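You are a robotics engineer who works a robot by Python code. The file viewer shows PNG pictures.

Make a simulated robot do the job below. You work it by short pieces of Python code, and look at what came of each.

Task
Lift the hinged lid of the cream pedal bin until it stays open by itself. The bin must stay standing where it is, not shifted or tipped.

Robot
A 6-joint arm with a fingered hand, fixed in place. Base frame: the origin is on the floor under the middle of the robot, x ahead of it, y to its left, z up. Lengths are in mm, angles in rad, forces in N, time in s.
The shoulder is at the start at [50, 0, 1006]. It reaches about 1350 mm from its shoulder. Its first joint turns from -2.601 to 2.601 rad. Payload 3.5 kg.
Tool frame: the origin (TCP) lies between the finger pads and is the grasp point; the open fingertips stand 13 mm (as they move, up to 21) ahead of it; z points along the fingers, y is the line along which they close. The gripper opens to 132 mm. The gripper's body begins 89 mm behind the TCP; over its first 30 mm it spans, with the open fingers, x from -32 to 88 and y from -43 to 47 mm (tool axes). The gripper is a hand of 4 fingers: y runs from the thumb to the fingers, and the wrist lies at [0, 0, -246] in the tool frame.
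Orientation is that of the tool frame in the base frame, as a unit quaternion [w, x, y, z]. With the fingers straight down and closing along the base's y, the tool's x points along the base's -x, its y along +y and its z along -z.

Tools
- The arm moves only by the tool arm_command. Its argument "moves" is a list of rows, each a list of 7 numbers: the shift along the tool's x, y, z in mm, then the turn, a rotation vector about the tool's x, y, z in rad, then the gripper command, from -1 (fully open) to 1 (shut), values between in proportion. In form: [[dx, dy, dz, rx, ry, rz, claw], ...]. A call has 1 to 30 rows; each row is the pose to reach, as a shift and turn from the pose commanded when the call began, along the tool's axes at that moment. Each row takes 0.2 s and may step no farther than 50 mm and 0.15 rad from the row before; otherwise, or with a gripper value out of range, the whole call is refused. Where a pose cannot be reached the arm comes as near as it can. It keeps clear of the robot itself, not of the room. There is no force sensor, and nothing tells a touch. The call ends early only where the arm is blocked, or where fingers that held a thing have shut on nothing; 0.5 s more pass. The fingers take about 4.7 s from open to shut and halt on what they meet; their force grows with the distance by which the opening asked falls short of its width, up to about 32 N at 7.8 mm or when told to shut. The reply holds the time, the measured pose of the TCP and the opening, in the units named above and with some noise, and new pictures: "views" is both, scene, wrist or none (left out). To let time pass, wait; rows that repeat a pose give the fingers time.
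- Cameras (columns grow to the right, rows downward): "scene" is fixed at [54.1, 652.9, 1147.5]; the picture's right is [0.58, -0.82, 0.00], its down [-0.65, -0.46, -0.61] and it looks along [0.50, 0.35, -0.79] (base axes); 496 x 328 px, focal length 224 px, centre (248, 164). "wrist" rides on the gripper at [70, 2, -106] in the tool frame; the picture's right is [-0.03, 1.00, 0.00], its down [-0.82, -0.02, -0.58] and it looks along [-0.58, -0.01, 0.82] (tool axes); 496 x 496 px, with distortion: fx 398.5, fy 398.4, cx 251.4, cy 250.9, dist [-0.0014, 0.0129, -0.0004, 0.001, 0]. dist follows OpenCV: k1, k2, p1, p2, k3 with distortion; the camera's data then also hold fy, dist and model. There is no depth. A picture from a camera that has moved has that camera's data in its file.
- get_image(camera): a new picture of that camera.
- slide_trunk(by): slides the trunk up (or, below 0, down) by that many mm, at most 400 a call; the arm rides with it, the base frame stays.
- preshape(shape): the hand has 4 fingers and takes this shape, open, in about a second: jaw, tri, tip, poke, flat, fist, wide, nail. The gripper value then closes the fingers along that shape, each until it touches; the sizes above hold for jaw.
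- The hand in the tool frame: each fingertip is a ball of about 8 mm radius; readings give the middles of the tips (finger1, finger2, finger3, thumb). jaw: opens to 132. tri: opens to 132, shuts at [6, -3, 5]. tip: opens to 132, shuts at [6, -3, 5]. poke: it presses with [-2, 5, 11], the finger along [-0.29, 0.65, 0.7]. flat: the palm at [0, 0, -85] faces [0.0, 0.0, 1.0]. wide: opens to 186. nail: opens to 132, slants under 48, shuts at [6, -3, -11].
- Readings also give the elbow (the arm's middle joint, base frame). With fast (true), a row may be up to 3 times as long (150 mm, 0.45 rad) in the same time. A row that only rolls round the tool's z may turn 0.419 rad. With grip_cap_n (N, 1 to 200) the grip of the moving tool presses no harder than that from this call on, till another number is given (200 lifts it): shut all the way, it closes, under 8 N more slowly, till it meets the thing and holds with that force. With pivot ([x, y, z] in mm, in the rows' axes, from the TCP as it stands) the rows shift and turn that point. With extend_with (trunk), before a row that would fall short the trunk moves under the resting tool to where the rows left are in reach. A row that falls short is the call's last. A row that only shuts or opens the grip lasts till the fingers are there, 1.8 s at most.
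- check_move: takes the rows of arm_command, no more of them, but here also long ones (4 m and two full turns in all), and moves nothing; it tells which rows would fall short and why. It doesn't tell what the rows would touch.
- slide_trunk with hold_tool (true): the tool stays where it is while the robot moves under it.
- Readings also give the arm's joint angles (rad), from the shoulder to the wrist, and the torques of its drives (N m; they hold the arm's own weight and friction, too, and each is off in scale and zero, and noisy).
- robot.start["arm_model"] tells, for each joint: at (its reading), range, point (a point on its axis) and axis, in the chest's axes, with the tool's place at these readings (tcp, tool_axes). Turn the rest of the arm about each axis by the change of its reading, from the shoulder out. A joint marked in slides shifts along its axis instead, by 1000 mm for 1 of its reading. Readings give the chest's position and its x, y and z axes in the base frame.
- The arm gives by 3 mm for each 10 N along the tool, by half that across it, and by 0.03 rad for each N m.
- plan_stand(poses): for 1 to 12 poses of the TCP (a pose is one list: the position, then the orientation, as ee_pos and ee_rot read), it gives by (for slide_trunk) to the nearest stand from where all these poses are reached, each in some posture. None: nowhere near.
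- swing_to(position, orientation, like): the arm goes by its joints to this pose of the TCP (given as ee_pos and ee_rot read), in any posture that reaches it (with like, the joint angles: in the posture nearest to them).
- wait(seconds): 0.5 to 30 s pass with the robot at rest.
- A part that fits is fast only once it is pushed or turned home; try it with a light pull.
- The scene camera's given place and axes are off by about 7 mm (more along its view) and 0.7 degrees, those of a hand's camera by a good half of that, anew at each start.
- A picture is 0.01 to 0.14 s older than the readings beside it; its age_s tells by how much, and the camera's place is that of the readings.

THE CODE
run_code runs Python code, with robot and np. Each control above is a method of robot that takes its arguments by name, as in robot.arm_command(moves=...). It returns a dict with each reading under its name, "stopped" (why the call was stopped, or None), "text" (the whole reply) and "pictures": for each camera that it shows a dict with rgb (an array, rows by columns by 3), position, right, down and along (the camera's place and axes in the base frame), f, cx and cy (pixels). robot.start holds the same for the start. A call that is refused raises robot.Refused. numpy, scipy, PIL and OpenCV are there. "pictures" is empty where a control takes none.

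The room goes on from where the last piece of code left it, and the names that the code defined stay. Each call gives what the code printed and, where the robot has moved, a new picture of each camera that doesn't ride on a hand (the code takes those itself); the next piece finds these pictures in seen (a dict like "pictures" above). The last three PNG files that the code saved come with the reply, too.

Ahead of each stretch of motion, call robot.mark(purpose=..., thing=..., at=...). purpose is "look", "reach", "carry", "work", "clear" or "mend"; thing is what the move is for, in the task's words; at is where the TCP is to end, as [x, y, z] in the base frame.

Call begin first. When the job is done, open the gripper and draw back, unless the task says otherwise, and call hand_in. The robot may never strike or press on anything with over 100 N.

Request:
begin()

```text
The code runs in /workdir/runs/start0.
time_s: 0.0
ee_pos: [476.9, 625.8, 759.4]
ee_rot: [0.001, 0.0, 1.0, -0.001]
opening: 131.9
shape: jaw
fingertips: [[18.6, 74.1, 4.6], [-18.0, 73.9, 5.3], [-17.7, -73.4, 4.9], [17.4, -74.0, 5.3]]
joint angles: [-0.972, 0.0, 0.145, 0.133, 0.0, -1.571, -0.599]
joint torques: [-0.1, 0.02, 0.04, -0.19, 0.02, -0.03, 0.01]
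elbow: [423.2, 543.4, 1008.4]
trunk travel left (down, up): [-671.0, 299.0]
chest position: [-0.8, -1.2, 1006.9]
chest axes: [[1.0, 0.0, 0.0], [0.0, 1.0, 0.0], [0.0, 0.0, 1.0]]
at 0 s; pictures: scene
```

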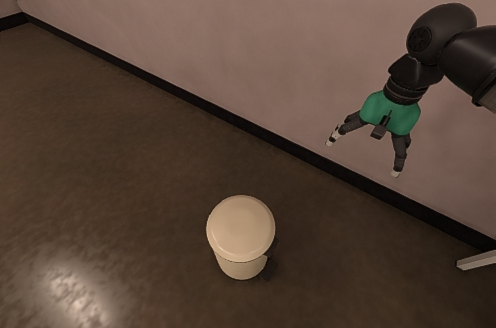

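```python
from PIL import Image
import json
print({k:v for k,v in robot.start.items() if k not in ('pictures',)})
s=robot.get_image(camera='scene'); w=robot.get_image(camera='wrist')
S=s['pictures']['scene']; W=w['pictures']['wrist']
for P in (S,W): print({k:v for k,v in P.items() if k!='rgb'})
Image.fromarray(S['rgb']).resize((1488,984),Image.LANCZOS).save('s.png')
Image.fromarray(S['rgb']).crop((190,180,300,295)).resize((990,1035),Image.BICUBIC).save('sc.png')
Image.fromarray(W['rgb']).resize((992,992),Image.LANCZOS).save('w.png')
```

```text
{'stopped': None, 'text': 'time_s: 0.0\nee_pos: [476.9, 625.8, 759.4]\nee_rot: [0.001, 0.0, 1.0, -0.001]\nopening: 131.9\nshape: jaw\nfingertips: [[18.6, 74.1, 4.6], [-18.0, 73.9, 5.3], [-17.7, -73.4, 4.9], [17.4, -74.0, 5.3]]\njoint angles: [-0.972, 0.0, 0.145, 0.133, 0.0, -1.571, -0.599]\njoint torques: [-0.1, 0.02, 0.04, -0.19, 0.02, -0.03, 0.01]\nelbow: [423.2, 543.4, 1008.4]\ntrunk travel left (down, up): [-671.0, 299.0]\nchest position: [-0.8, -1.2, 1006.9]\nchest axes: [[1.0, 0.0, 0.0], [0.0, 1.0, 0.0], [0.0, 0.0, 1.0]]', 'time_s': 0.0, 'ee_pos': [476.9, 625.8, 759.4], 'ee_rot': [0.001, 0.0, 1.0, -0.001], 'opening': 131.9, 'shape': 'jaw', 'fingertips': [[18.6, 74.1, 4.6], [-18.0, 73.9, 5.3], [-17.7, -73.4, 4.9], [17.4, -74.0, 5.3]], 'joint angles': [-0.972, 0.0, 0.145, 0.133, 0.0, -1.571, -0.599], 'joint torques': [-0.1, 0.02, 0.04, -0.19, 0.02, -0.03, 0.01], 'elbow': [423.2, 543.4, 1008.4], 'trunk travel left (down, up)': [-671.0, 299.0], 'chest position': [-0.8, -1.2, 1006.9], 'chest axes': [[1.0, 0.0, 0.0], [0.0, 1.0, 0.0], [0.0, 0.0, 1.0]], 'arm_model': {'at': [-0.9718, 0.00017, 0.14539, 0.13195, -0.00052, -1.5701, -0.59865], 'range': [[-2.56563, 2.56563], [0.0, 0.0], [0.0, 0.31416], [0.0, 0.31416], [-2.86234, 2.86234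], [-2.00713, 2.00713], [-3.00197, 3.00197]], 'point': [[50.0, 0.0, -110.0], [50.0, 0.0, 0.0], [334.9, 417.4, 0.0], [420.6, 543.0, 0.0], [420.6, 543.0, 0.0], [477.0, 625.6, 0.0], [477.1, 625.6, -65.0]], 'axis': [[0.0, 0.0, -1.0], [0.0, 0.0, 0.0], [0.5638, 0.8259, 0.0], [0.5638, 0.8259, 0.0], [0.5638, 0.8259, 0.0], [0.8259, -0.5638, 0.0005], [0.0008, 0.0004, -1.0]], 'slides': [False, False, True, True, False, False, False], 'tcp': [477.2, 625.7, -246.3], 'tool_axes': [[-1.0, 0.0002, -0.0008], [0.0002, 1.0, 0.0004], [0.0008, 0.0004, -1.0]]}}
{'position': array([  54.1,  652.9, 1147.5]), 'right': array([ 0.5761, -0.8173,  0.    ]), 'down': array([-0.6492, -0.4576, -0.6075]), 'along': array([ 0.4965,  0.35  , -0.7943]), 'f': 224.5, 'cx': 248.0, 'cy': 164.0, 'age_s': 0.03}
{'position': array([407.2, 626.8, 866.9]), 'right': array([0.0254, 0.9997, 0.0025]), 'down': array([ 0.8159, -0.0221,  0.5779]), 'along': array([ 0.5777, -0.0127, -0.8161]), 'f': 398.5, 'cx': 251.4, 'cy': 250.9, 'fy': 398.4, 'dist': array([-0.0014,  0.0129, -0.0004,  0.001 ,  0.    ]), 'model': 'radial', 'age_s': 0.038}
at 0 s; pictures: s.png, sc.png, w.png
```

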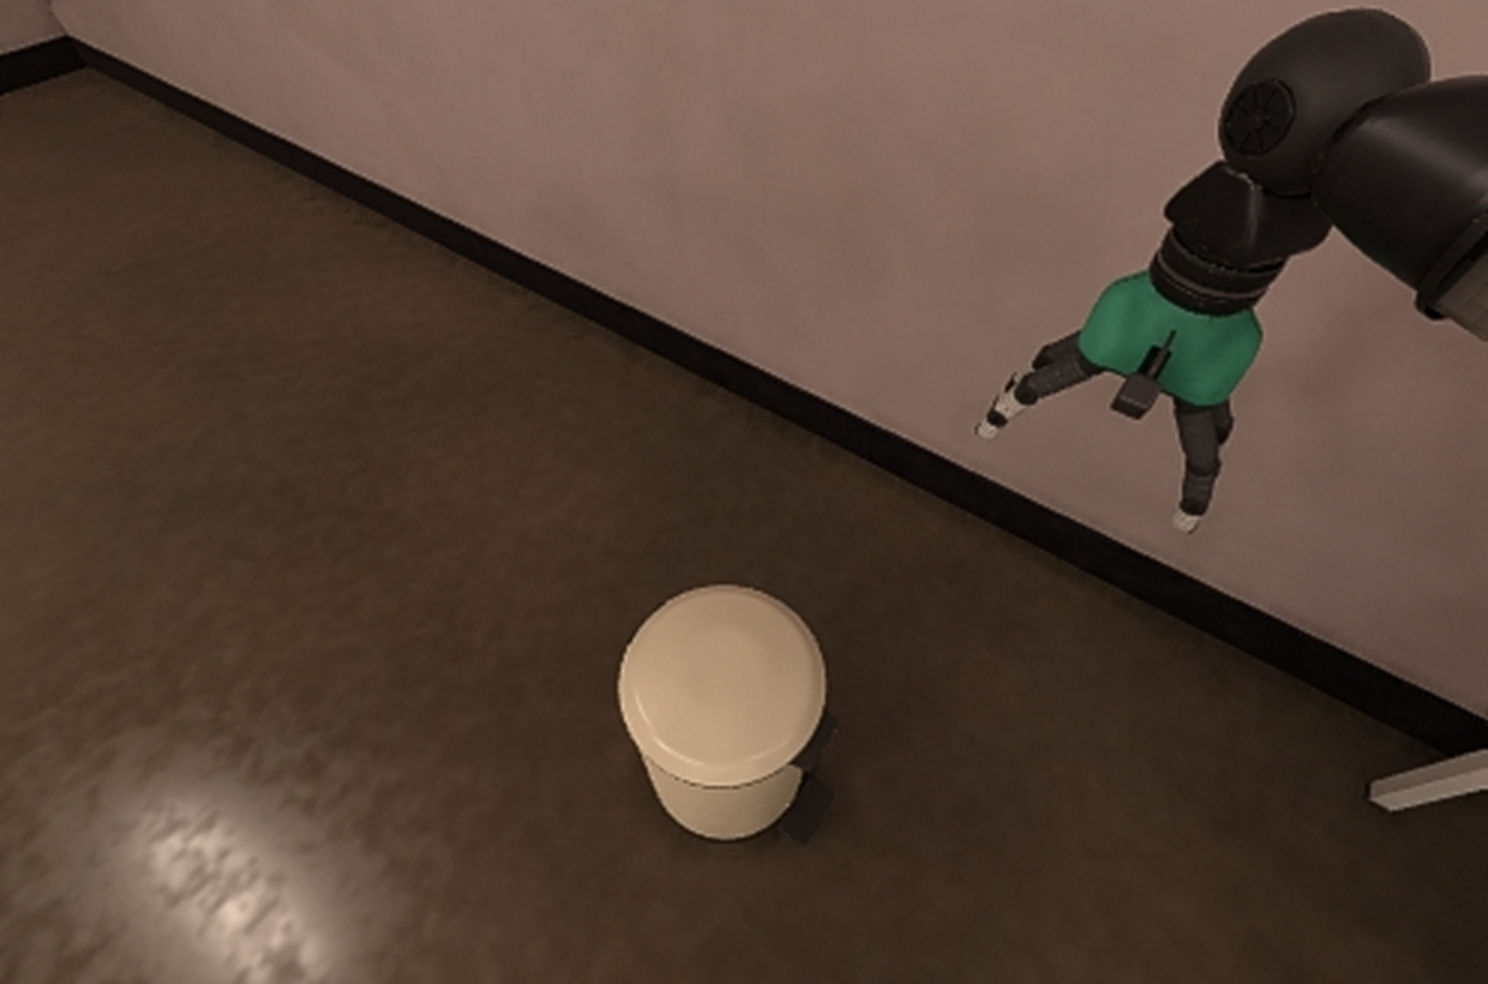

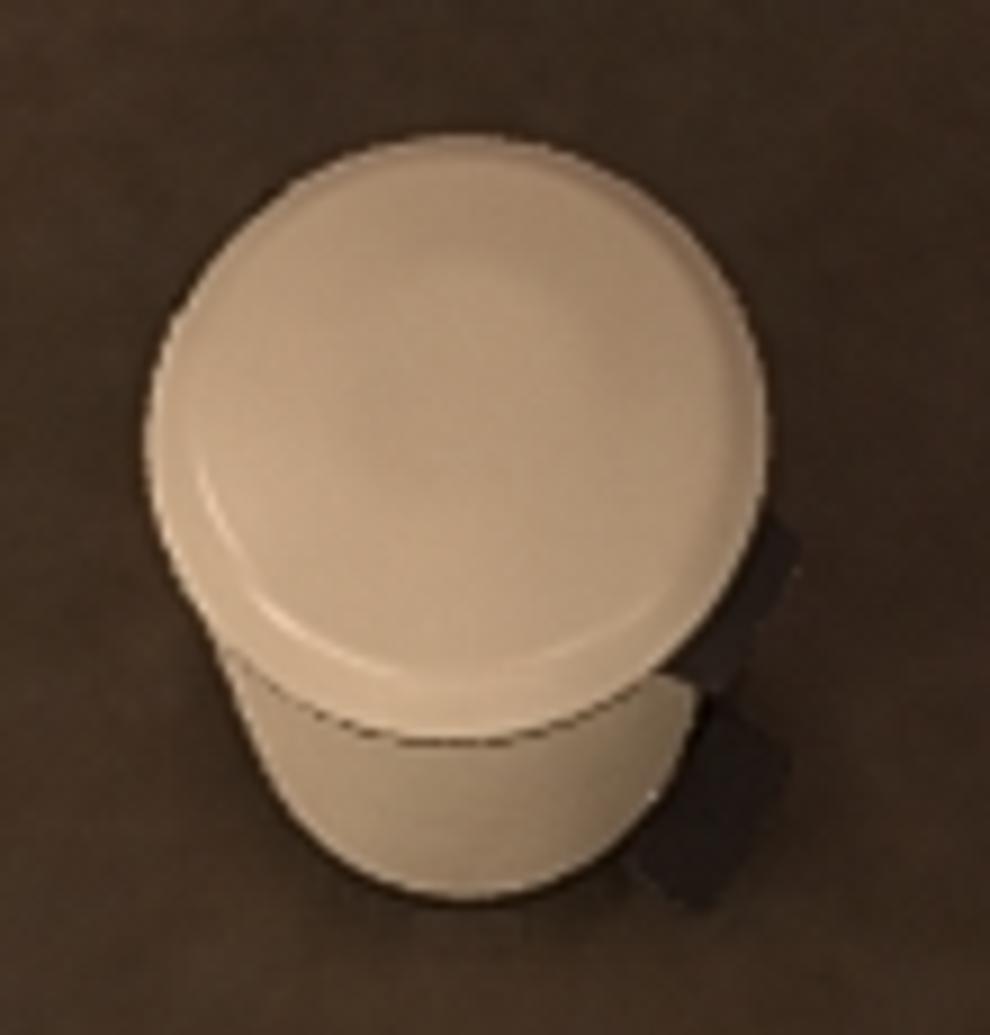

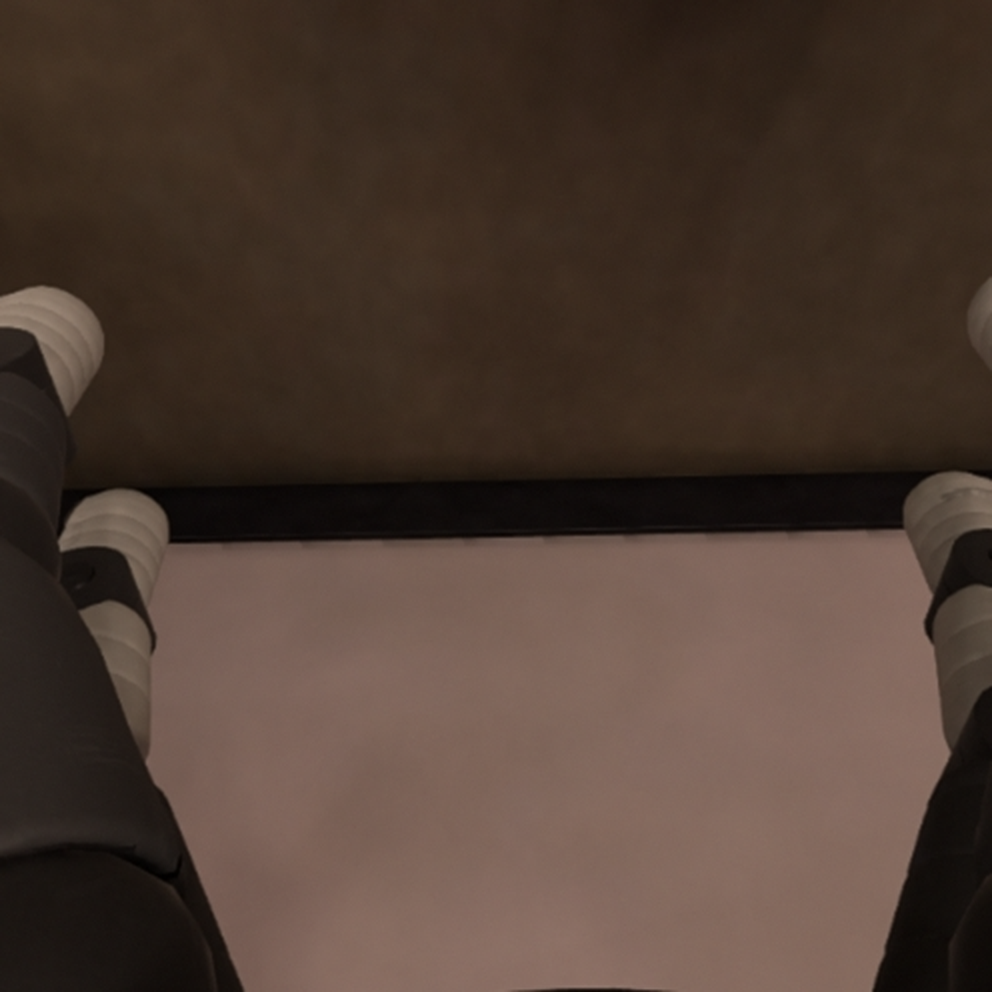

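```python
def avg(cam,n=12):
    ims=[robot.get_image(camera=cam)['pictures'][cam] for _ in range(n)]
    P=dict(ims[0]); P['rgb']=np.mean([i['rgb'].astype(float) for i in ims],0)
    for k in ('position','right','down','along'): P[k]=np.mean([i[k] for i in ims],0)
    return P
def show(P,name,box=None,sc=2,g=0.6):
    a=(255*(np.asarray(P['rgb'],float)/255)**g).clip(0,255).astype(np.uint8)
    im=Image.fromarray(a)
    if box: im=im.crop(box)
    im.resize((int(im.width*sc),int(im.height*sc)),Image.BICUBIC).save(name)
def ray(P,u,v):
    d=np.array(P['along'])+np.array(P['right'])*(u-P['cx'])/P['f']+np.array(P['down'])*(v-P['cy'])/P['f']
    return d/np.linalg.norm(d)
def onz(P,u,v,z):
    d=ray(P,u,v); p=np.array(P['position']); return p+d*(z-p[2])/d[2]
def proj(P,X):
    X=np.atleast_2d(X)-np.array(P['position']); z=X@np.array(P['along'])
    return np.c_[P['cx']+P['f']*(X@np.array(P['right']))/z,P['cy']+P['f']*(X@np.array(P['down']))/z]
S0=avg('scene')
show(S0,'sc.png',(195,185,295,295),10,0.5)
a=S0['rgb'][230:290,250:290]
Image.fromarray(((a-15)*5).clip(0,255).astype(np.uint8)).resize((800,1200),Image.BICUBIC).save('sd.png')
for z in (0,200,250,300,350,400):
    print(z,[onz(S0,u,v,z).round() for u,v in ((206,229),(275,228),(241,195),(241,262),(241,280),(274,248),(270,270))])
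```

```text
0 [array([ 292., 1091.,    0.]), array([506., 797.,   0.]), array([ 562., 1061.,    0.]), array([265., 843.,   0.]), array([202., 797.,   0.]), array([414., 747.,   0.]), array([316., 710.,   0.])]
200 [array([ 250., 1015.,  200.]), array([427., 772., 200.]), array([474., 990., 200.]), array([229., 810., 200.]), array([176., 772., 200.]), array([351., 731., 200.]), array([270., 700., 200.])]
250 [array([240., 996., 250.]), array([407., 765., 250.]), array([452., 972., 250.]), array([219., 802., 250.]), array([170., 766., 250.]), array([336., 727., 250.]), array([259., 698., 250.])]
300 [array([229., 976., 300.]), array([388., 759., 300.]), array([429., 954., 300.]), array([210., 793., 300.]), array([164., 759., 300.]), array([320., 723., 300.]), array([247., 695., 300.])]
350 [array([219., 957., 350.]), array([368., 753., 350.]), array([407., 937., 350.]), array([201., 785., 350.]), array([157., 753., 350.]), array([304., 719., 350.]), array([236., 693., 350.])]
400 [array([209., 938., 400.]), array([348., 747., 400.]), array([385., 919., 400.]), array([192., 777., 400.]), array([151., 747., 400.]), array([288., 714., 400.]), array([224., 690., 400.])]
at 0 s; pictures: sc.png, sd.png
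```

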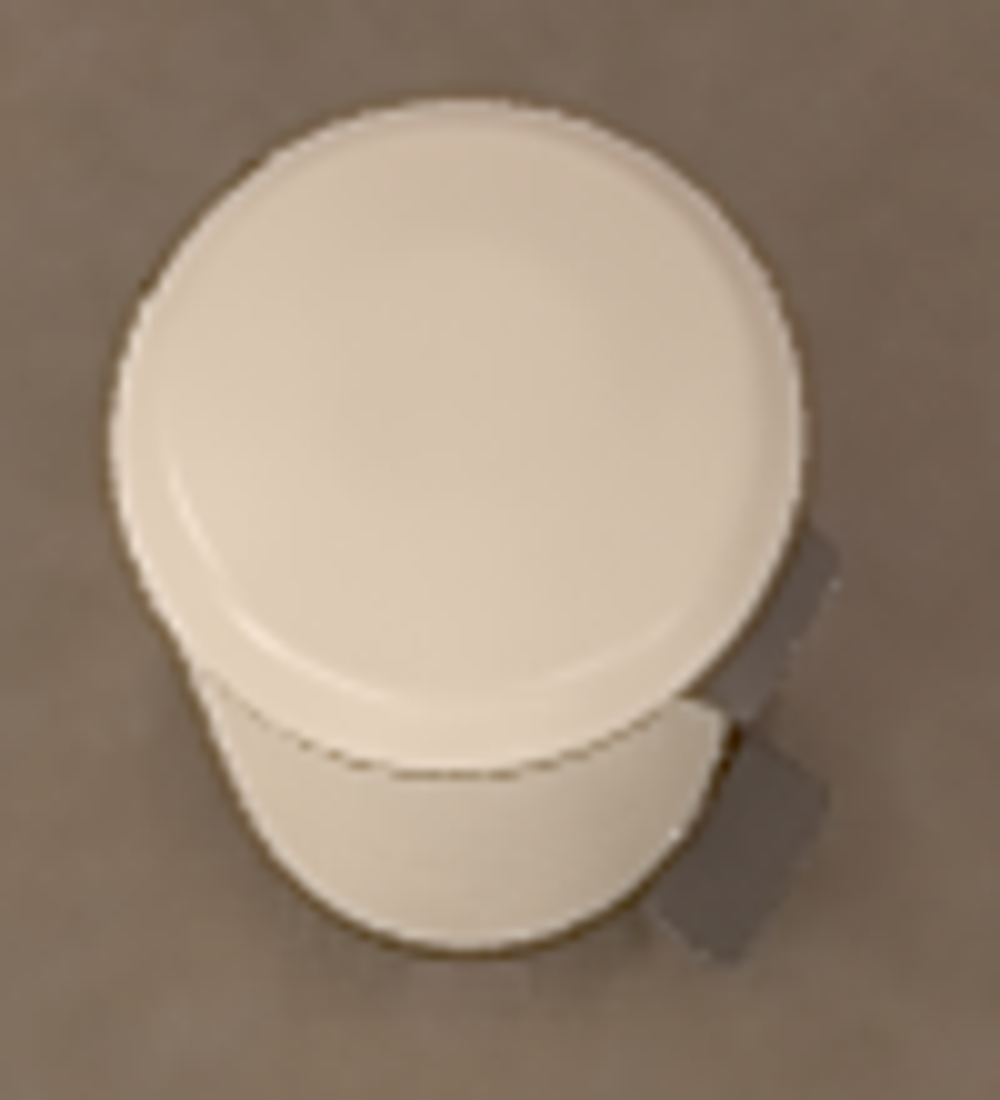

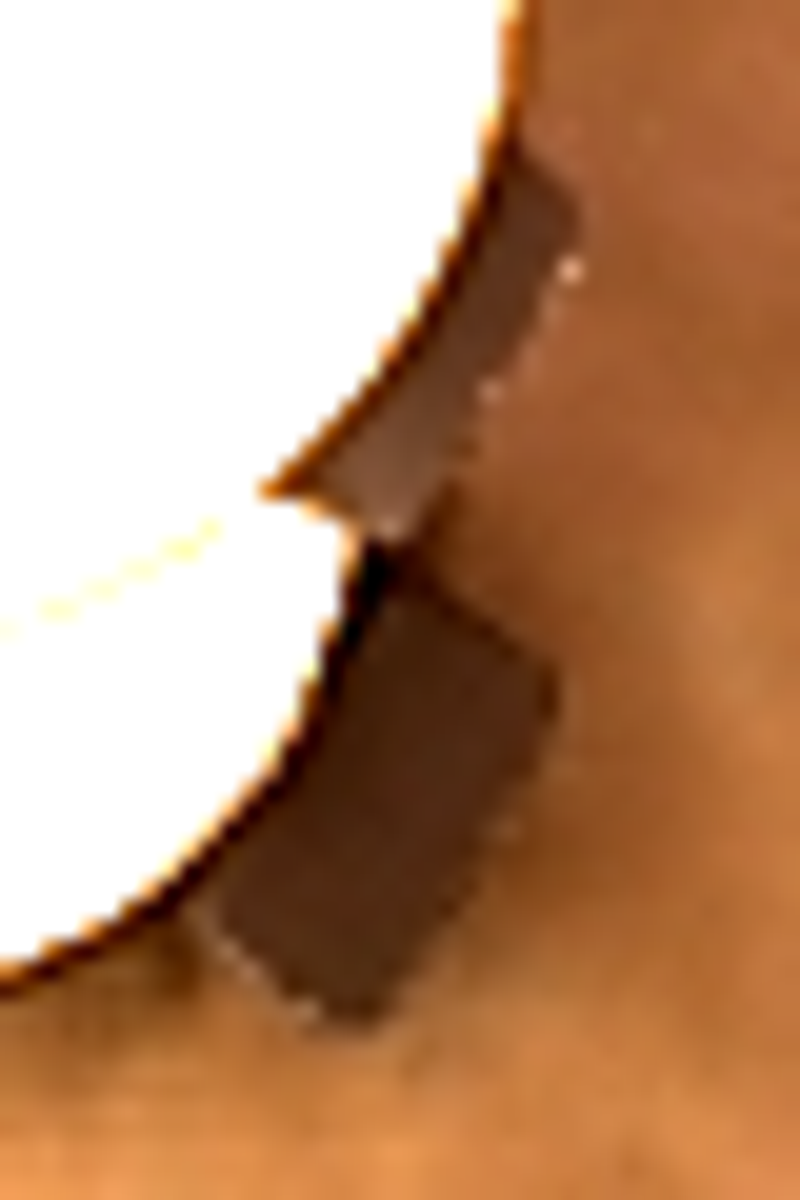

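```python
from scipy.ndimage import map_coordinates
from scipy.optimize import least_squares
import cv2
G=S0['rgb'][...,0]
def edge(G,c,ang,r0,r1,thr=None):
    rs=np.arange(r0,r1,0.05); u=c[0]+rs*np.cos(ang); v=c[1]+rs*np.sin(ang)
    g=map_coordinates(G,[v,u],order=1)
    i=np.where(g>thr)[0].max()
    return u[i],v[i]
lidp=np.array([edge(G,(240.5,228),a,25,42,110) for a in np.radians(np.arange(155,400,4))])
botp=np.array([edge(G,(241,255),a,15,40,95) for a in np.radians(np.arange(30,150,4))])
def cfit(P,pts,z,off=0.5):
    X=np.array([onz(P,u+off,v+off,z) for u,v in pts])[:,:2]
    r=least_squares(lambda p:np.hypot(*(X-p[:2]).T)-p[2],[*X.mean(0),100]); return r.x.round(1),r.fun.std().round(2)
for z in (0,15,30): print('bot',z,cfit(S0,botp,z))
for z in range(200,420,20): print(z,cfit(S0,lidp,z), [onz(S0,u,v,z).round() for u,v in ((279.3,240.5),(269.8,257.5),(275.5,237),(264,254))])
print([onz(S0,u,v,25).round() for u,v in ((278.3,263.5),(267.8,282),(260,275.5),(270,258.5))])
```

```text
bot 0 (array([307.4, 868.1, 125.4]), np.float64(0.31))
bot 15 (array([304.1, 865.3, 123.8]), np.float64(0.31))
bot 30 (array([300.8, 862.5, 122.1]), np.float64(0.31))
200 (array([349.4, 900.2, 150.7]), np.float64(0.82)) [array([391., 729., 200.]), array([309., 725., 200.]), array([394., 749., 200.]), array([307., 752., 200.])]
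220 (array([343.1, 894.9, 147.5]), np.float64(0.8)) [array([383., 727., 220.]), array([304., 724., 220.]), array([387., 747., 220.]), array([302., 750., 220.])]
240 (array([336.9, 889.7, 144.4]), np.float64(0.79)) [array([376., 726., 240.]), array([299., 722., 240.]), array([380., 745., 240.]), array([297., 748., 240.])]
260 (array([330.7, 884.5, 141.2]), np.float64(0.77)) [array([369., 724., 260.]), array([293., 721., 260.]), array([373., 743., 260.]), array([291., 746., 260.])]
280 (array([324.4, 879.3, 138. ]), np.float64(0.75)) [array([362., 722., 280.]), array([288., 719., 280.]), array([365., 741., 280.]), array([286., 743., 280.])]
300 (array([318.2, 874.1, 134.8]), np.float64(0.73)) [array([355., 721., 300.]), array([282., 718., 300.]), array([358., 739., 300.]), array([281., 741., 300.])]
320 (array([312. , 868.9, 131.6]), np.float64(0.72)) [array([348., 719., 320.]), array([277., 716., 320.]), array([351., 737., 320.]), array([275., 739., 320.])]
340 (array([305.7, 863.6, 128.5]), np.float64(0.7)) [array([341., 718., 340.]), array([272., 715., 340.]), array([344., 735., 340.]), array([270., 737., 340.])]
360 (array([299.5, 858.4, 125.3]), np.float64(0.68)) [array([334., 716., 360.]), array([266., 713., 360.]), array([337., 733., 360.]), array([265., 735., 360.])]
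380 (array([293.3, 853.2, 122.1]), np.float64(0.67)) [array([327., 714., 380.]), array([261., 712., 380.]), array([330., 731., 380.]), array([259., 733., 380.])]
400 (array([287. , 848. , 118.9]), np.float64(0.65)) [array([320., 713., 400.]), array([255., 710., 400.]), array([322., 729., 400.]), array([254., 731., 400.])]
[array([357., 692.,  25.]), array([262., 691.,  25.]), array([264., 734.,  25.]), array([353., 736.,  25.])]
at 0 s; pictures: none, as the robot has not moved
```

```python
from scipy.spatial.transform import Rotation as Rot
for rows in ([[0,0,d,0,0,0,-1] for d in (10,20,30,40,50,60,80,100,150,200,300,400)],
             [[0,0,-d,0,0,0,-1] for d in (10,20,30,40,50,60,80,100,150,200)]):
    print(robot.check_move(moves=rows)['text'])
def q(R):
    x,y,z,w=Rot.from_matrix(R).as_quat(); return [w,x,y,z]
def Rq(qq): return Rot.from_quat([*qq[1:],qq[0]]).as_matrix()
def Rtool(pitch,sgn=1,yaw=0):
    p=np.radians(pitch); z=np.array([0,np.cos(p),-np.sin(p)]); x=np.array([-sgn,0,0.]); y=np.cross(z,x)
    return Rot.from_euler('z',yaw,degrees=True).as_matrix()@np.c_[x,y,z]
print(Rtool(90).round(2),Rtool(0).round(2))
for pos,p in (([305,720,340],10),([305,650,400],20),([305,1030,610],70)):
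    print(robot.plan_stand(poses=[pos+q(Rtool(p))])['text'])
```

```text
would fall short: row 1, 2, 3, 4, 5, 6, 7, 8, 9, 10, 11, 12 (row 1: the arm can't take that pose from this posture; short by 10.0 mm and 0.0 rad; the last pose is in reach with the trunk moved by -400.0 mm; with extend_with the robot looks for a place from which the rows are in reach)
fingertips at the last pose, as now bent (base frame): [[460.0, 700.0, 355.0], [496.0, 700.0, 355.0], [496.0, 552.0, 355.0], [460.0, 552.0, 355.0]]
would fall short: row 1, 2, 3, 4, 5, 6, 7, 8, 9, 10 (row 1: the arm can't take that pose from this posture; short by 10.0 mm and 0.0 rad; the last pose is in reach with the trunk moved by 200.0 mm; with extend_with the robot looks for a place from which the rows are in reach)
fingertips at the last pose, as now bent (base frame): [[459.0, 700.0, 955.0], [495.0, 700.0, 955.0], [495.0, 552.0, 955.0], [459.0, 552.0, 955.0]]
[[-1.  0.  0.]
 [ 0.  1.  0.]
 [ 0.  0. -1.]] [[-1.  0.  0.]
 [ 0.  0.  1.]
 [ 0.  1.  0.]]
by: None
by: None
by: None
at 0 s; pictures: scene
```

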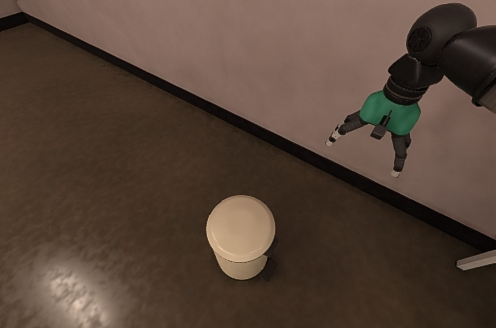

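```python
L=246.3
def pose(az,rad,pitch,h,roll=0.0):
    a=np.radians(az); er=np.array([np.cos(a),np.sin(a),0])
    R=Rtool(pitch,1,az-90)@Rot.from_rotvec([0,0,roll]).as_matrix()
    return np.array([50,0,h])+rad*er+L*R[:,2],R
st=dict(az=np.degrees(0.9718),rad=757.5,pitch=90.,h=1006.,roll=-0.599)
print(pose(**st))
def rows_for(states,claws):
    p0,R0=pose(**st); out=[]
    for s_,c in zip(states,claws):
        p,R=pose(**s_); out.append([*(R0.T@(p-p0)),*Rot.from_matrix(R0.T@R).as_rotvec(),float(c)])
    return [[float(x) for x in r] for r in out]
def lerp(a,b,n):
    t=np.arange(1,n+1)/n; t=t*t*(3-2*t)
    return [{k:a[k]+(b[k]-a[k])*u for k in a} for u in t],t
CL=-0.36
goal=dict(az=70.4,rad=515.,pitch=28.,h=1006.,roll=0.)
sts,t=lerp(st,goal,14)
rows=rows_for(sts,-1+(CL+1)*t)
c=robot.check_move(moves=rows); print(c['text'])
if 'would fall short' not in c['text']:
    robot.mark(purpose='reach',thing='lid of the cream pedal bin',at=[float(x) for x in pose(**{**goal,'h':477.})[0]])
    r=robot.arm_command(moves=rows); st=dict(goal); print(r['text'],pose(**st)[0],q(pose(**st)[1]))
    if r['stopped'] is None:
        r=robot.slide_trunk(by=-400); st['h']-=400; print(r['text'],pose(**st)[0])
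        r1=r; W1=avg('wrist',8); S1=avg('scene',8); show(W1,'w.png'); show(S1,'s.png',sc=3)
```

```text
(array([477.08897008, 625.62070109, 759.7       ]), array([[-1.00000000e+00, -3.67320510e-06,  3.45236396e-17],
       [-3.67320510e-06,  1.00000000e+00,  5.05719069e-17],
       [-3.45238254e-17,  5.05717801e-17, -1.00000000e+00]]))
every row is in reach
fingertips at the last pose, as now bent (base frame): [[292.0, 733.0, 953.0], [326.0, 721.0, 953.0], [303.0, 655.0, 823.0], [269.0, 668.0, 822.0]]
time_s: 3.3
ee_pos: [294.4, 691.9, 891.5]
ee_rot: [0.086, 0.147, 0.844, 0.509]
opening: 88.7
shape: jaw
fingertips: [[17.7, 53.0, 6.4], [-18.1, 53.3, 6.8], [-17.8, -52.8, 4.9], [18.2, -52.6, 5.0]]
joint angles: [-1.23, 0.0, 0.024, 0.012, -0.002, -0.485, 0.005]
joint torques: [0.24, 0.03, -0.19, -0.22, 0.12, 1.04, -0.01]
elbow: [191.5, 390.6, 1005.4]
joints allow a turn about the tool's z of: [2.967, -2.967]
trunk travel left (down, up): [-671.0, 299.0]
chest position: [-0.8, -1.2, 1006.5]
chest axes: [[1.0, 0.0, 0.0], [0.0, 1.0, 0.0], [0.0, 0.0, 1.0]] [295.70820865 690.02881502 890.36915409] [np.float64(0.08766437278187786), np.float64(0.1458980169540065), np.float64(0.8446594284336343), np.float64(0.5075225870360989)]
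time_s: 8.2
ee_pos: [295.1, 692.4, 490.3]
ee_rot: [0.088, 0.146, 0.844, 0.509]
opening: 88.8
shape: jaw
fingertips: [[17.7, 53.0, 6.4], [-18.1, 53.3, 6.8], [-17.8, -52.8, 4.9], [18.2, -52.6, 5.0]]
joint angles: [-1.232, 0.0, 0.024, 0.012, -0.005, -0.485, 0.005]
joint torques: [0.23, 0.04, 0.2, 0.22, 0.06, 0.92, 0.01]
elbow: [186.7, 393.3, 605.6]
trunk travel left (down, up): [-271.0, 699.0]
chest position: [0.0, 1.1, 606.3]
chest axes: [[1.0, 0.0, 0.0], [0.0, 1.0, 0.0], [0.0, 0.0, 1.0]] [295.70820865 690.02881502 490.36915409]
at 8 s; pictures: scene, w.png, s.png
```

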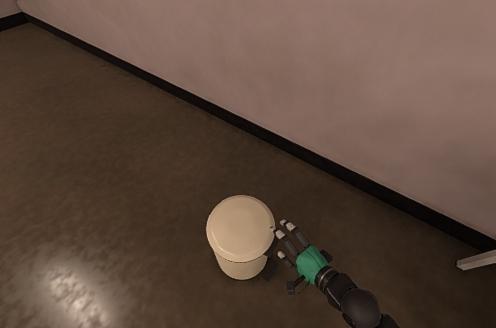

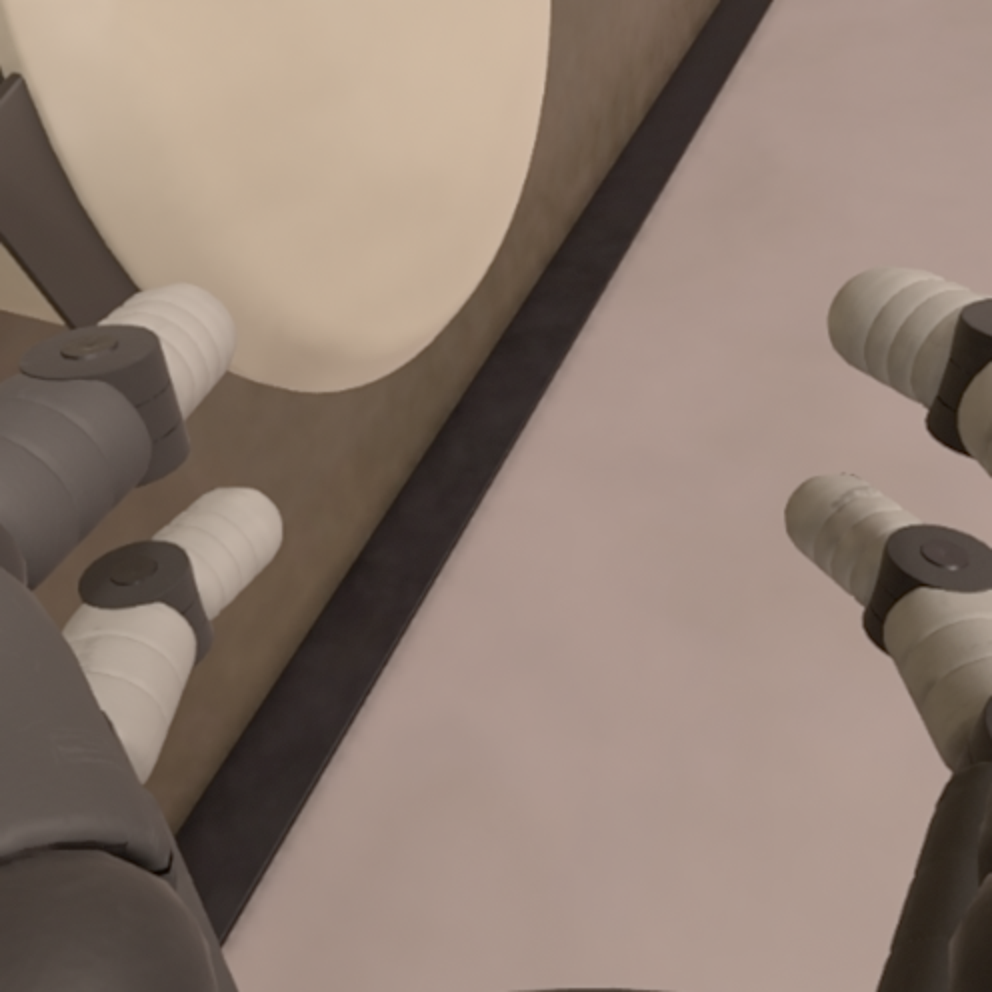

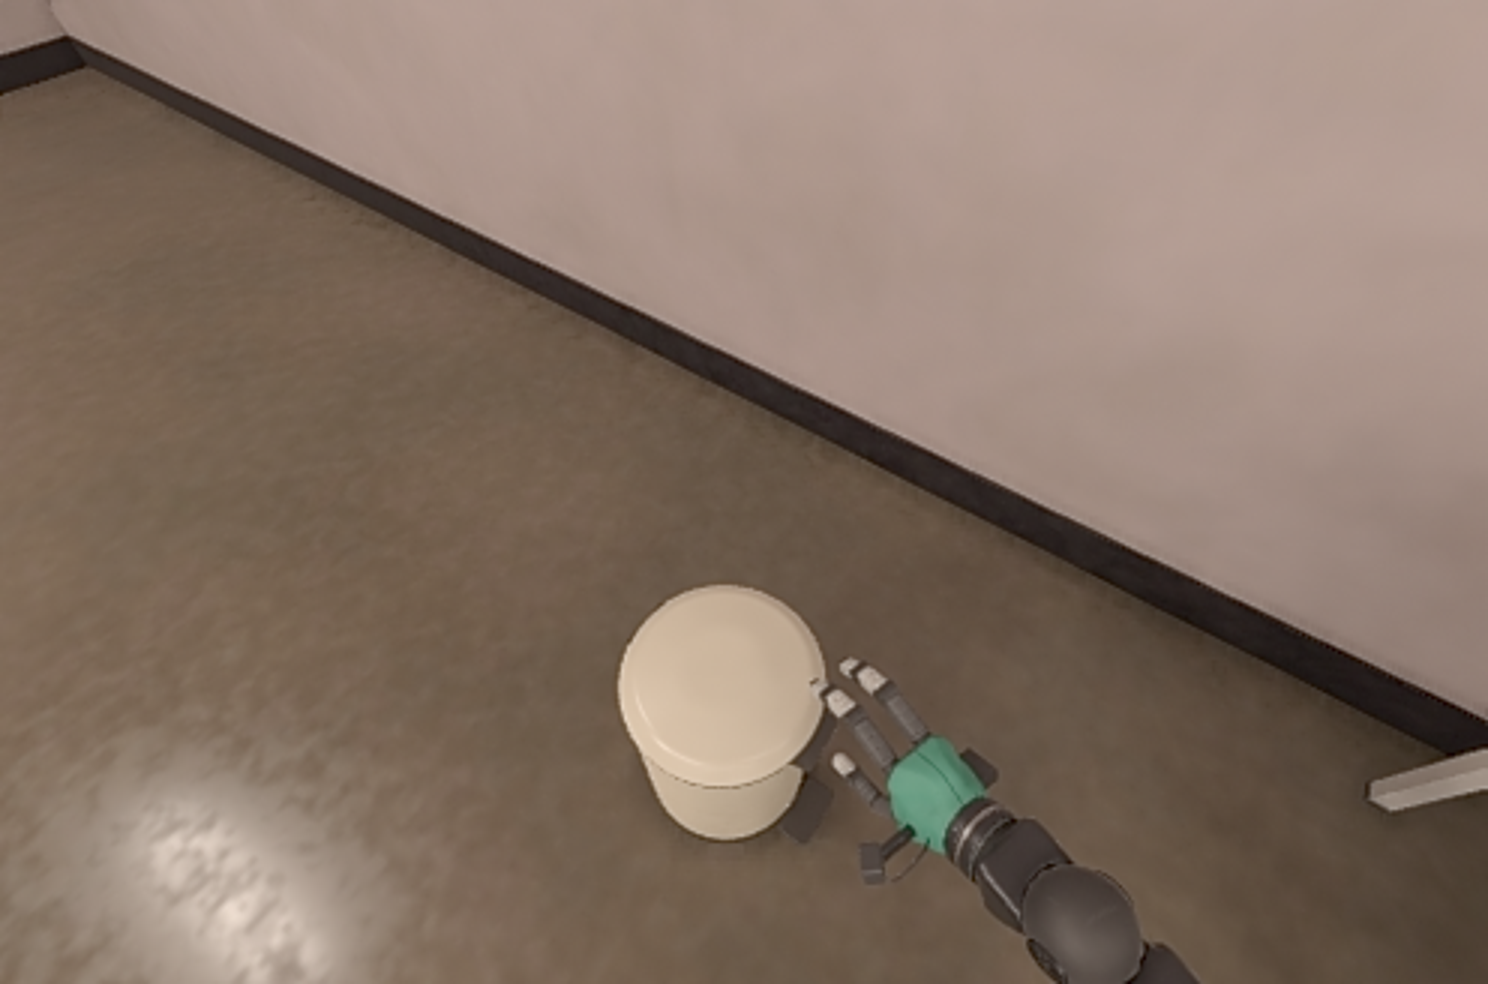

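```python
def tri(obs):
    A=np.zeros((3,3));b=np.zeros(3)
    for P,u,v in obs:
        d=ray(P,u,v);M=np.eye(3)-np.outer(d,d);A+=M;b+=M@P['position']
    X=np.linalg.solve(A,b)
    return X.round(1),[np.linalg.norm(np.cross(ray(P,u,v),X-P['position'])).round(1) for P,u,v in obs]
print(tri([(W1,9,36.5),(S0,263.5,254)]))
for z in (320,330,340,350,360):
    print(z,[onz(W1,u/2,v/2,z).round() for u,v in ((18,73),(75,200),(138,290),(0,232),(76,324))])
def tips(r):
    return np.array(r['fingertips'])@Rq(r['ee_rot']).T+np.array(r['ee_pos'])
T=tips(r1); print(T.round(1)); print(proj(W1,T)*2); print(proj(S1,T)*3); print(proj(S0,tips(robot.start))*3)
show(S1,'sc.png',(240,200,340,300),10,0.6)
```

```text
(array([262.4, 737.1, 356.4]), [np.float64(2.1), np.float64(2.1)])
320 [array([272., 758., 320.]), array([305., 752., 320.]), array([338., 752., 320.]), array([299., 728., 320.]), array([332., 729., 320.])]
330 [array([269., 753., 330.]), array([300., 746., 330.]), array([331., 747., 330.]), array([294., 723., 330.]), array([326., 724., 330.])]
340 [array([266., 747., 340.]), array([295., 740., 340.]), array([325., 741., 340.]), array([290., 719., 340.]), array([320., 720., 340.])]
350 [array([262., 741., 350.]), array([290., 735., 350.]), array([319., 735., 350.]), array([285., 714., 350.]), array([314., 715., 350.])]
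360 [array([259., 735., 360.]), array([286., 729., 360.]), array([313., 730., 360.]), array([281., 710., 360.]), array([308., 710., 360.])]
[[288.6 727.  534.2]
 [322.5 715.4 534.3]
 [305.  667.3 441.3]
 [271.2 679.6 441.4]]
[[849.01933513 343.60990001]
 [804.50885894 530.3545444 ]
 [207.15002024 546.72668265]
 [151.99895884 360.00815172]]
[[823.79152188 691.45130971]
 [852.59038166 669.9305722 ]
 [873.51918333 745.09741561]
 [846.60153652 765.98358172]]
[[ 991.48142403  434.42759079]
 [1009.2052286   407.74974877]
 [1200.55325083  490.16679506]
 [1189.25106684  522.9757392 ]]
at 8 s; pictures: sc.png
```

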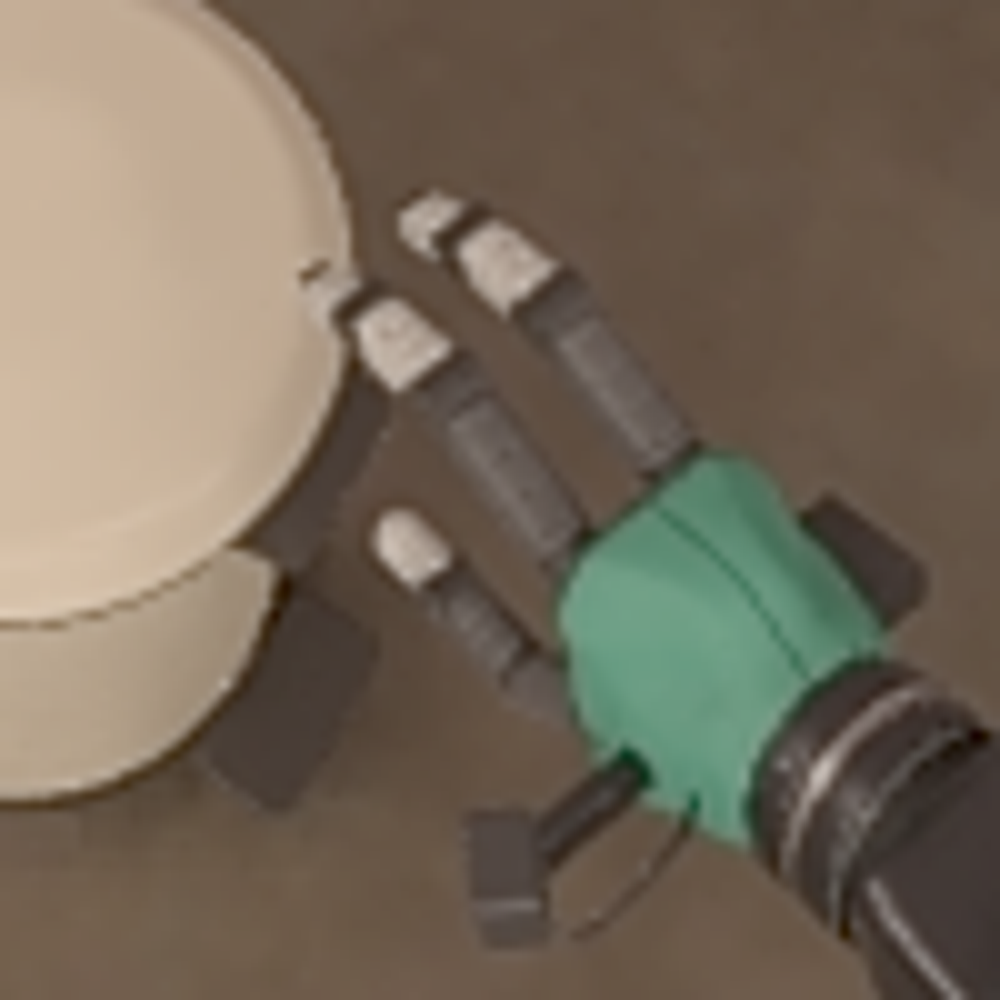

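```python
def cS(P):
    P=dict(P);P['cx']=248-1.6;P['cy']=164-1.4;return P
def cW(P):
    P=dict(P);P['position']=P['position']-4.5*P['right']+3*P['down'];return P
S0c,W1c=cS(S0),cW(W1)
print(proj(W1c,T)*2)
print(tri([(W1c,9,36.5),(S0c,263.5,254)]))
for z in (0,15): print('bot',z,cfit(S0c,botp,z))
for z in (330,340,350,360):
    print(z,[onz(W1c,u/2,v/2,z).round() for u,v in ((18,73),(75,200),(138,290),(0,232),(76,324))])
    print('   ',cfit(S0c,lidp,z), [onz(S0c,u,v,z).round() for u,v in ((279.3,240.5),(269.8,257.5),(275.5,237),(264,254))])
show(W1,'wc.png',(0,0,140,200),5,0.5)
```

```text
[[878.75016433 323.79092078]
 [829.84075927 513.46748983]
 [232.49583659 529.83147431]
 [181.67862615 340.22482154]]
(array([261.5, 730. , 358. ]), [np.float64(1.8), np.float64(1.8)])
bot 0 (array([306.9, 858.5, 125.3]), np.float64(0.32))
bot 15 (array([303.6, 855.8, 123.6]), np.float64(0.31))
330 [array([269., 746., 330.]), array([299., 740., 330.]), array([330., 741., 330.]), array([294., 717., 330.]), array([325., 718., 330.])]
    (array([307.7, 857.9, 129.4]), np.float64(0.71)) [array([343., 711., 330.]), array([274., 708., 330.]), array([346., 729., 330.]), array([272., 731., 330.])]
340 [array([265., 741., 340.]), array([295., 734., 340.]), array([324., 735., 340.]), array([289., 713., 340.]), array([319., 714., 340.])]
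    (array([304.6, 855.4, 127.8]), np.float64(0.7)) [array([340., 710., 340.]), array([271., 708., 340.]), array([343., 728., 340.]), array([269., 730., 340.])]
350 [array([262., 735., 350.]), array([290., 729., 350.]), array([318., 729., 350.]), array([285., 708., 350.]), array([313., 709., 350.])]
    (array([301.5, 852.9, 126.2]), np.float64(0.69)) [array([336., 710., 350.]), array([268., 707., 350.]), array([339., 727., 350.]), array([266., 729., 350.])]
360 [array([259., 729., 360.]), array([285., 723., 360.]), array([312., 724., 360.]), array([280., 704., 360.]), array([307., 705., 360.])]
    (array([298.4, 850.4, 124.6]), np.float64(0.69)) [array([333., 709., 360.]), array([265., 706., 360.]), array([336., 726., 360.]), array([264., 728., 360.])]
at 8 s; pictures: wc.png
```

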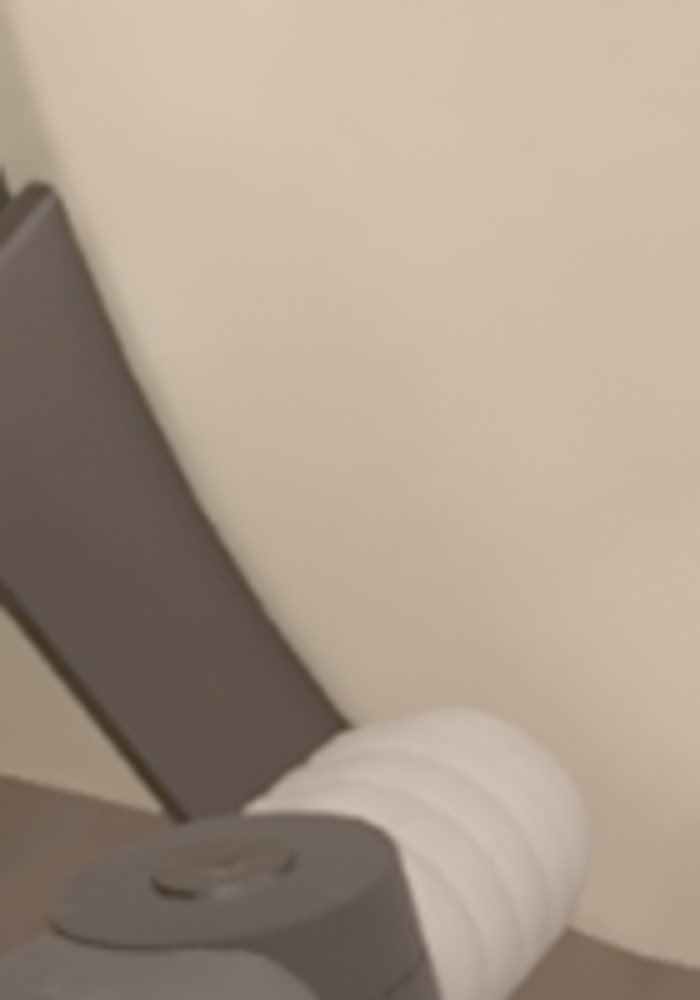

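```python
robot.mark(purpose='reach',thing='lid of the cream pedal bin',at=[float(x) for x in pose(**{**st,'h':486.})[0]])
r=robot.slide_trunk(by=-120); st['h']-=120; print(r['text'],pose(**st)[0]); r2=r
W2=avg('wrist',8); show(W2,'w.png'); print(tips(r).round(1)); show(W2,'wc.png',(60,30,260,230),5,0.5)
```

```text
time_s: 9.9
ee_pos: [294.9, 692.5, 370.1]
ee_rot: [0.088, 0.146, 0.844, 0.509]
opening: 88.8
shape: jaw
fingertips: [[17.7, 53.0, 6.4], [-18.1, 53.3, 6.8], [-17.8, -52.8, 4.9], [18.2, -52.6, 5.0]]
joint angles: [-1.232, 0.0, 0.024, 0.012, -0.005, -0.485, 0.005]
joint torques: [-0.09, 0.03, -0.21, -0.18, 0.03, 1.09, 0.03]
elbow: [188.0, 392.4, 479.9]
trunk travel left (down, up): [-151.0, 819.0]
chest position: [-0.9, -0.6, 485.1]
chest axes: [[1.0, 0.0, 0.0], [0.0, 1.0, -0.0001], [0.0, 0.0001, 1.0]] [295.70820865 690.02881502 370.36915409]
[[288.4 727.1 414. ]
 [322.3 715.5 414.1]
 [304.8 667.4 321.1]
 [271.  679.7 321.2]]
at 10 s; pictures: scene, w.png, wc.png
```

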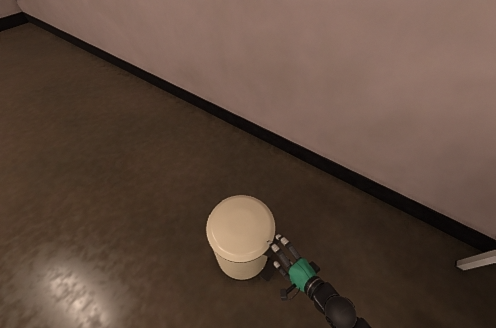

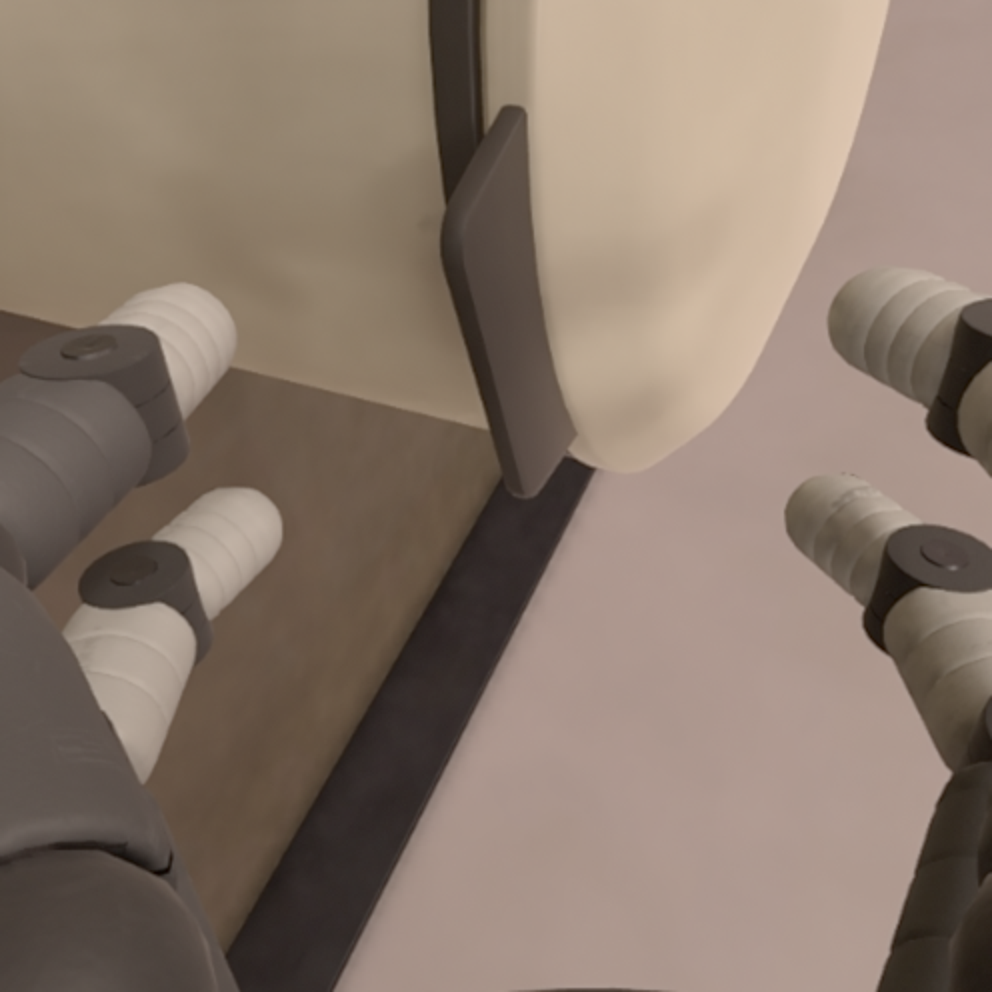

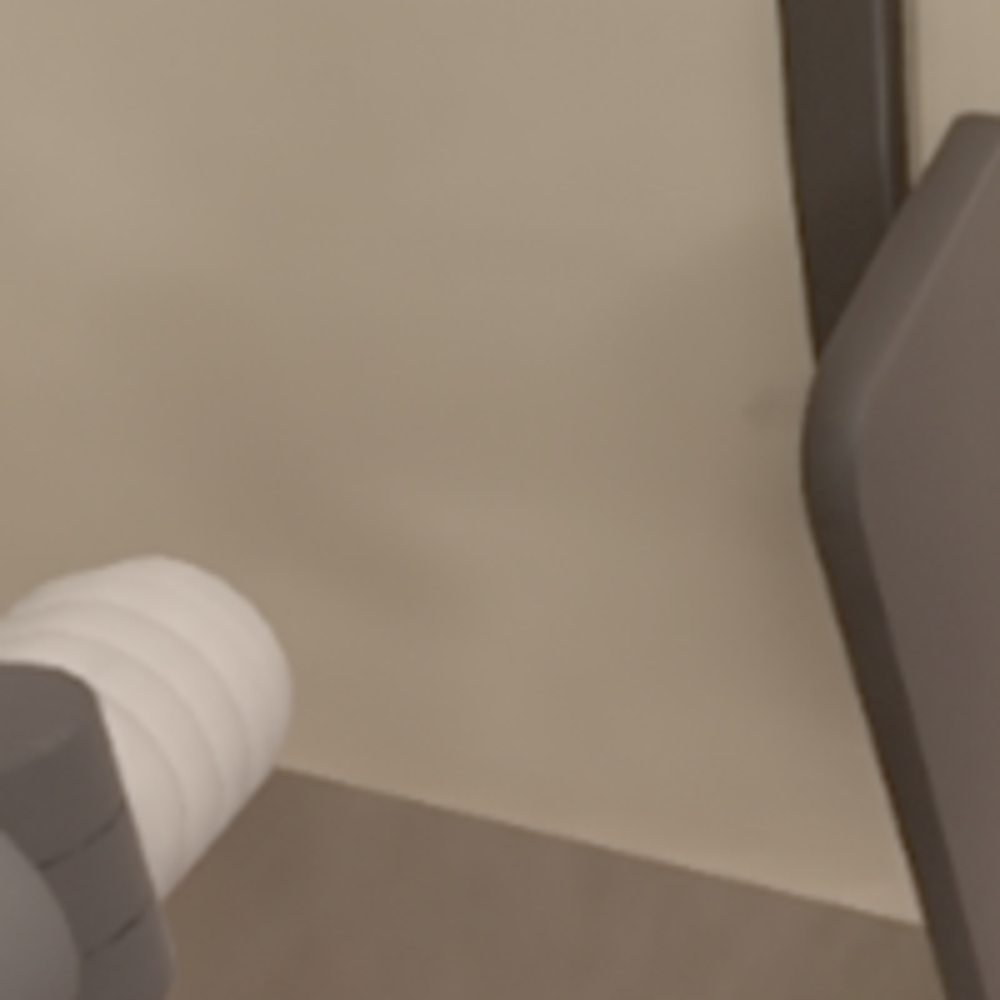

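```python
W2c=cW(W2)
print(W1['position'],W2['position'],W1['along'],W2['along'])
print(tri([(W1c,10.5,38),(W2c,262,55)]),tri([(W1,10.5,38),(W2,262,55)]))
print('near outer',tri([(S0c,269.8,257.5),(W2c,231,119)]),'far outer',tri([(S0c,279.3,240.5),(W2c,265,248)]))
for z in (348,351,354,357):
    print(z,[onz(W2c,u/2,v/2,z).round() for u,v in ((524,110),(463,215),(463,255),(524,490),(537,490),(576,435),(540,290))])
# body wall silhouettes
for u,v in ((10,311),(250,372),(480,428)):
    d=ray(W2c,u/2,v/2); p=W2c['position']; dd=d[:2]/np.linalg.norm(d[:2]); c=np.array([301,853])-p[:2]
    print(dd[0]*c[1]-dd[1]*c[0])
# lid edge & ring
for z in (335,340,345): print(z,[onz(W2c,u/2,v/2,z).round() for u,v in ((430,2),(434,100),(446,200),(482,2),(484,130))])
```

```text
[199.  628.1 541.6] [198.3 627.1 420.8] [ 0.7829  0.4805 -0.3952] [ 0.7836  0.481  -0.3933]
(array([261.1, 731.3, 356. ]), [np.float64(0.1), np.float64(0.1)]) (array([260.1, 735.5, 359.2]), [np.float64(0.1), np.float64(0.1)])
near outer (array([266.7, 706.5, 356.3]), [np.float64(0.3), np.float64(0.3)]) far outer (array([334.6, 709.3, 354.7]), [np.float64(0.0), np.float64(0.0)])
348 [array([269., 745., 348.]), array([273., 720., 348.]), array([279., 717., 348.]), array([344., 717., 348.]), array([351., 722., 348.]), array([356., 745., 348.]), array([305., 740., 348.])]
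351 [array([266., 740., 351.]), array([270., 715., 351.]), array([276., 713., 351.]), array([338., 713., 351.]), array([344., 718., 351.]), array([349., 740., 351.]), array([300., 735., 351.])]
354 [array([263., 735., 354.]), array([267., 711., 354.]), array([272., 709., 354.]), array([332., 709., 354.]), array([338., 713., 354.]), array([342., 734., 354.]), array([295., 730., 354.])]
357 [array([260., 729., 357.]), array([264., 707., 357.]), array([269., 705., 357.]), array([326., 705., 357.]), array([331., 709., 357.]), array([336., 729., 357.]), array([291., 725., 357.])]
123.21406179229984
123.91903649993377
123.69045428320555
335 [array([251., 743., 335.]), array([264., 738., 335.]), array([281., 734., 335.]), array([258., 759., 335.]), array([277., 751., 335.])]
340 [array([248., 736., 340.]), array([260., 731., 340.]), array([276., 727., 340.]), array([254., 751., 340.]), array([273., 744., 340.])]
345 [array([245., 729., 345.]), array([256., 724., 345.]), array([271., 720., 345.]), array([251., 743., 345.]), array([268., 736., 345.])]
at 10 s; pictures: none, as the robot has not moved
```

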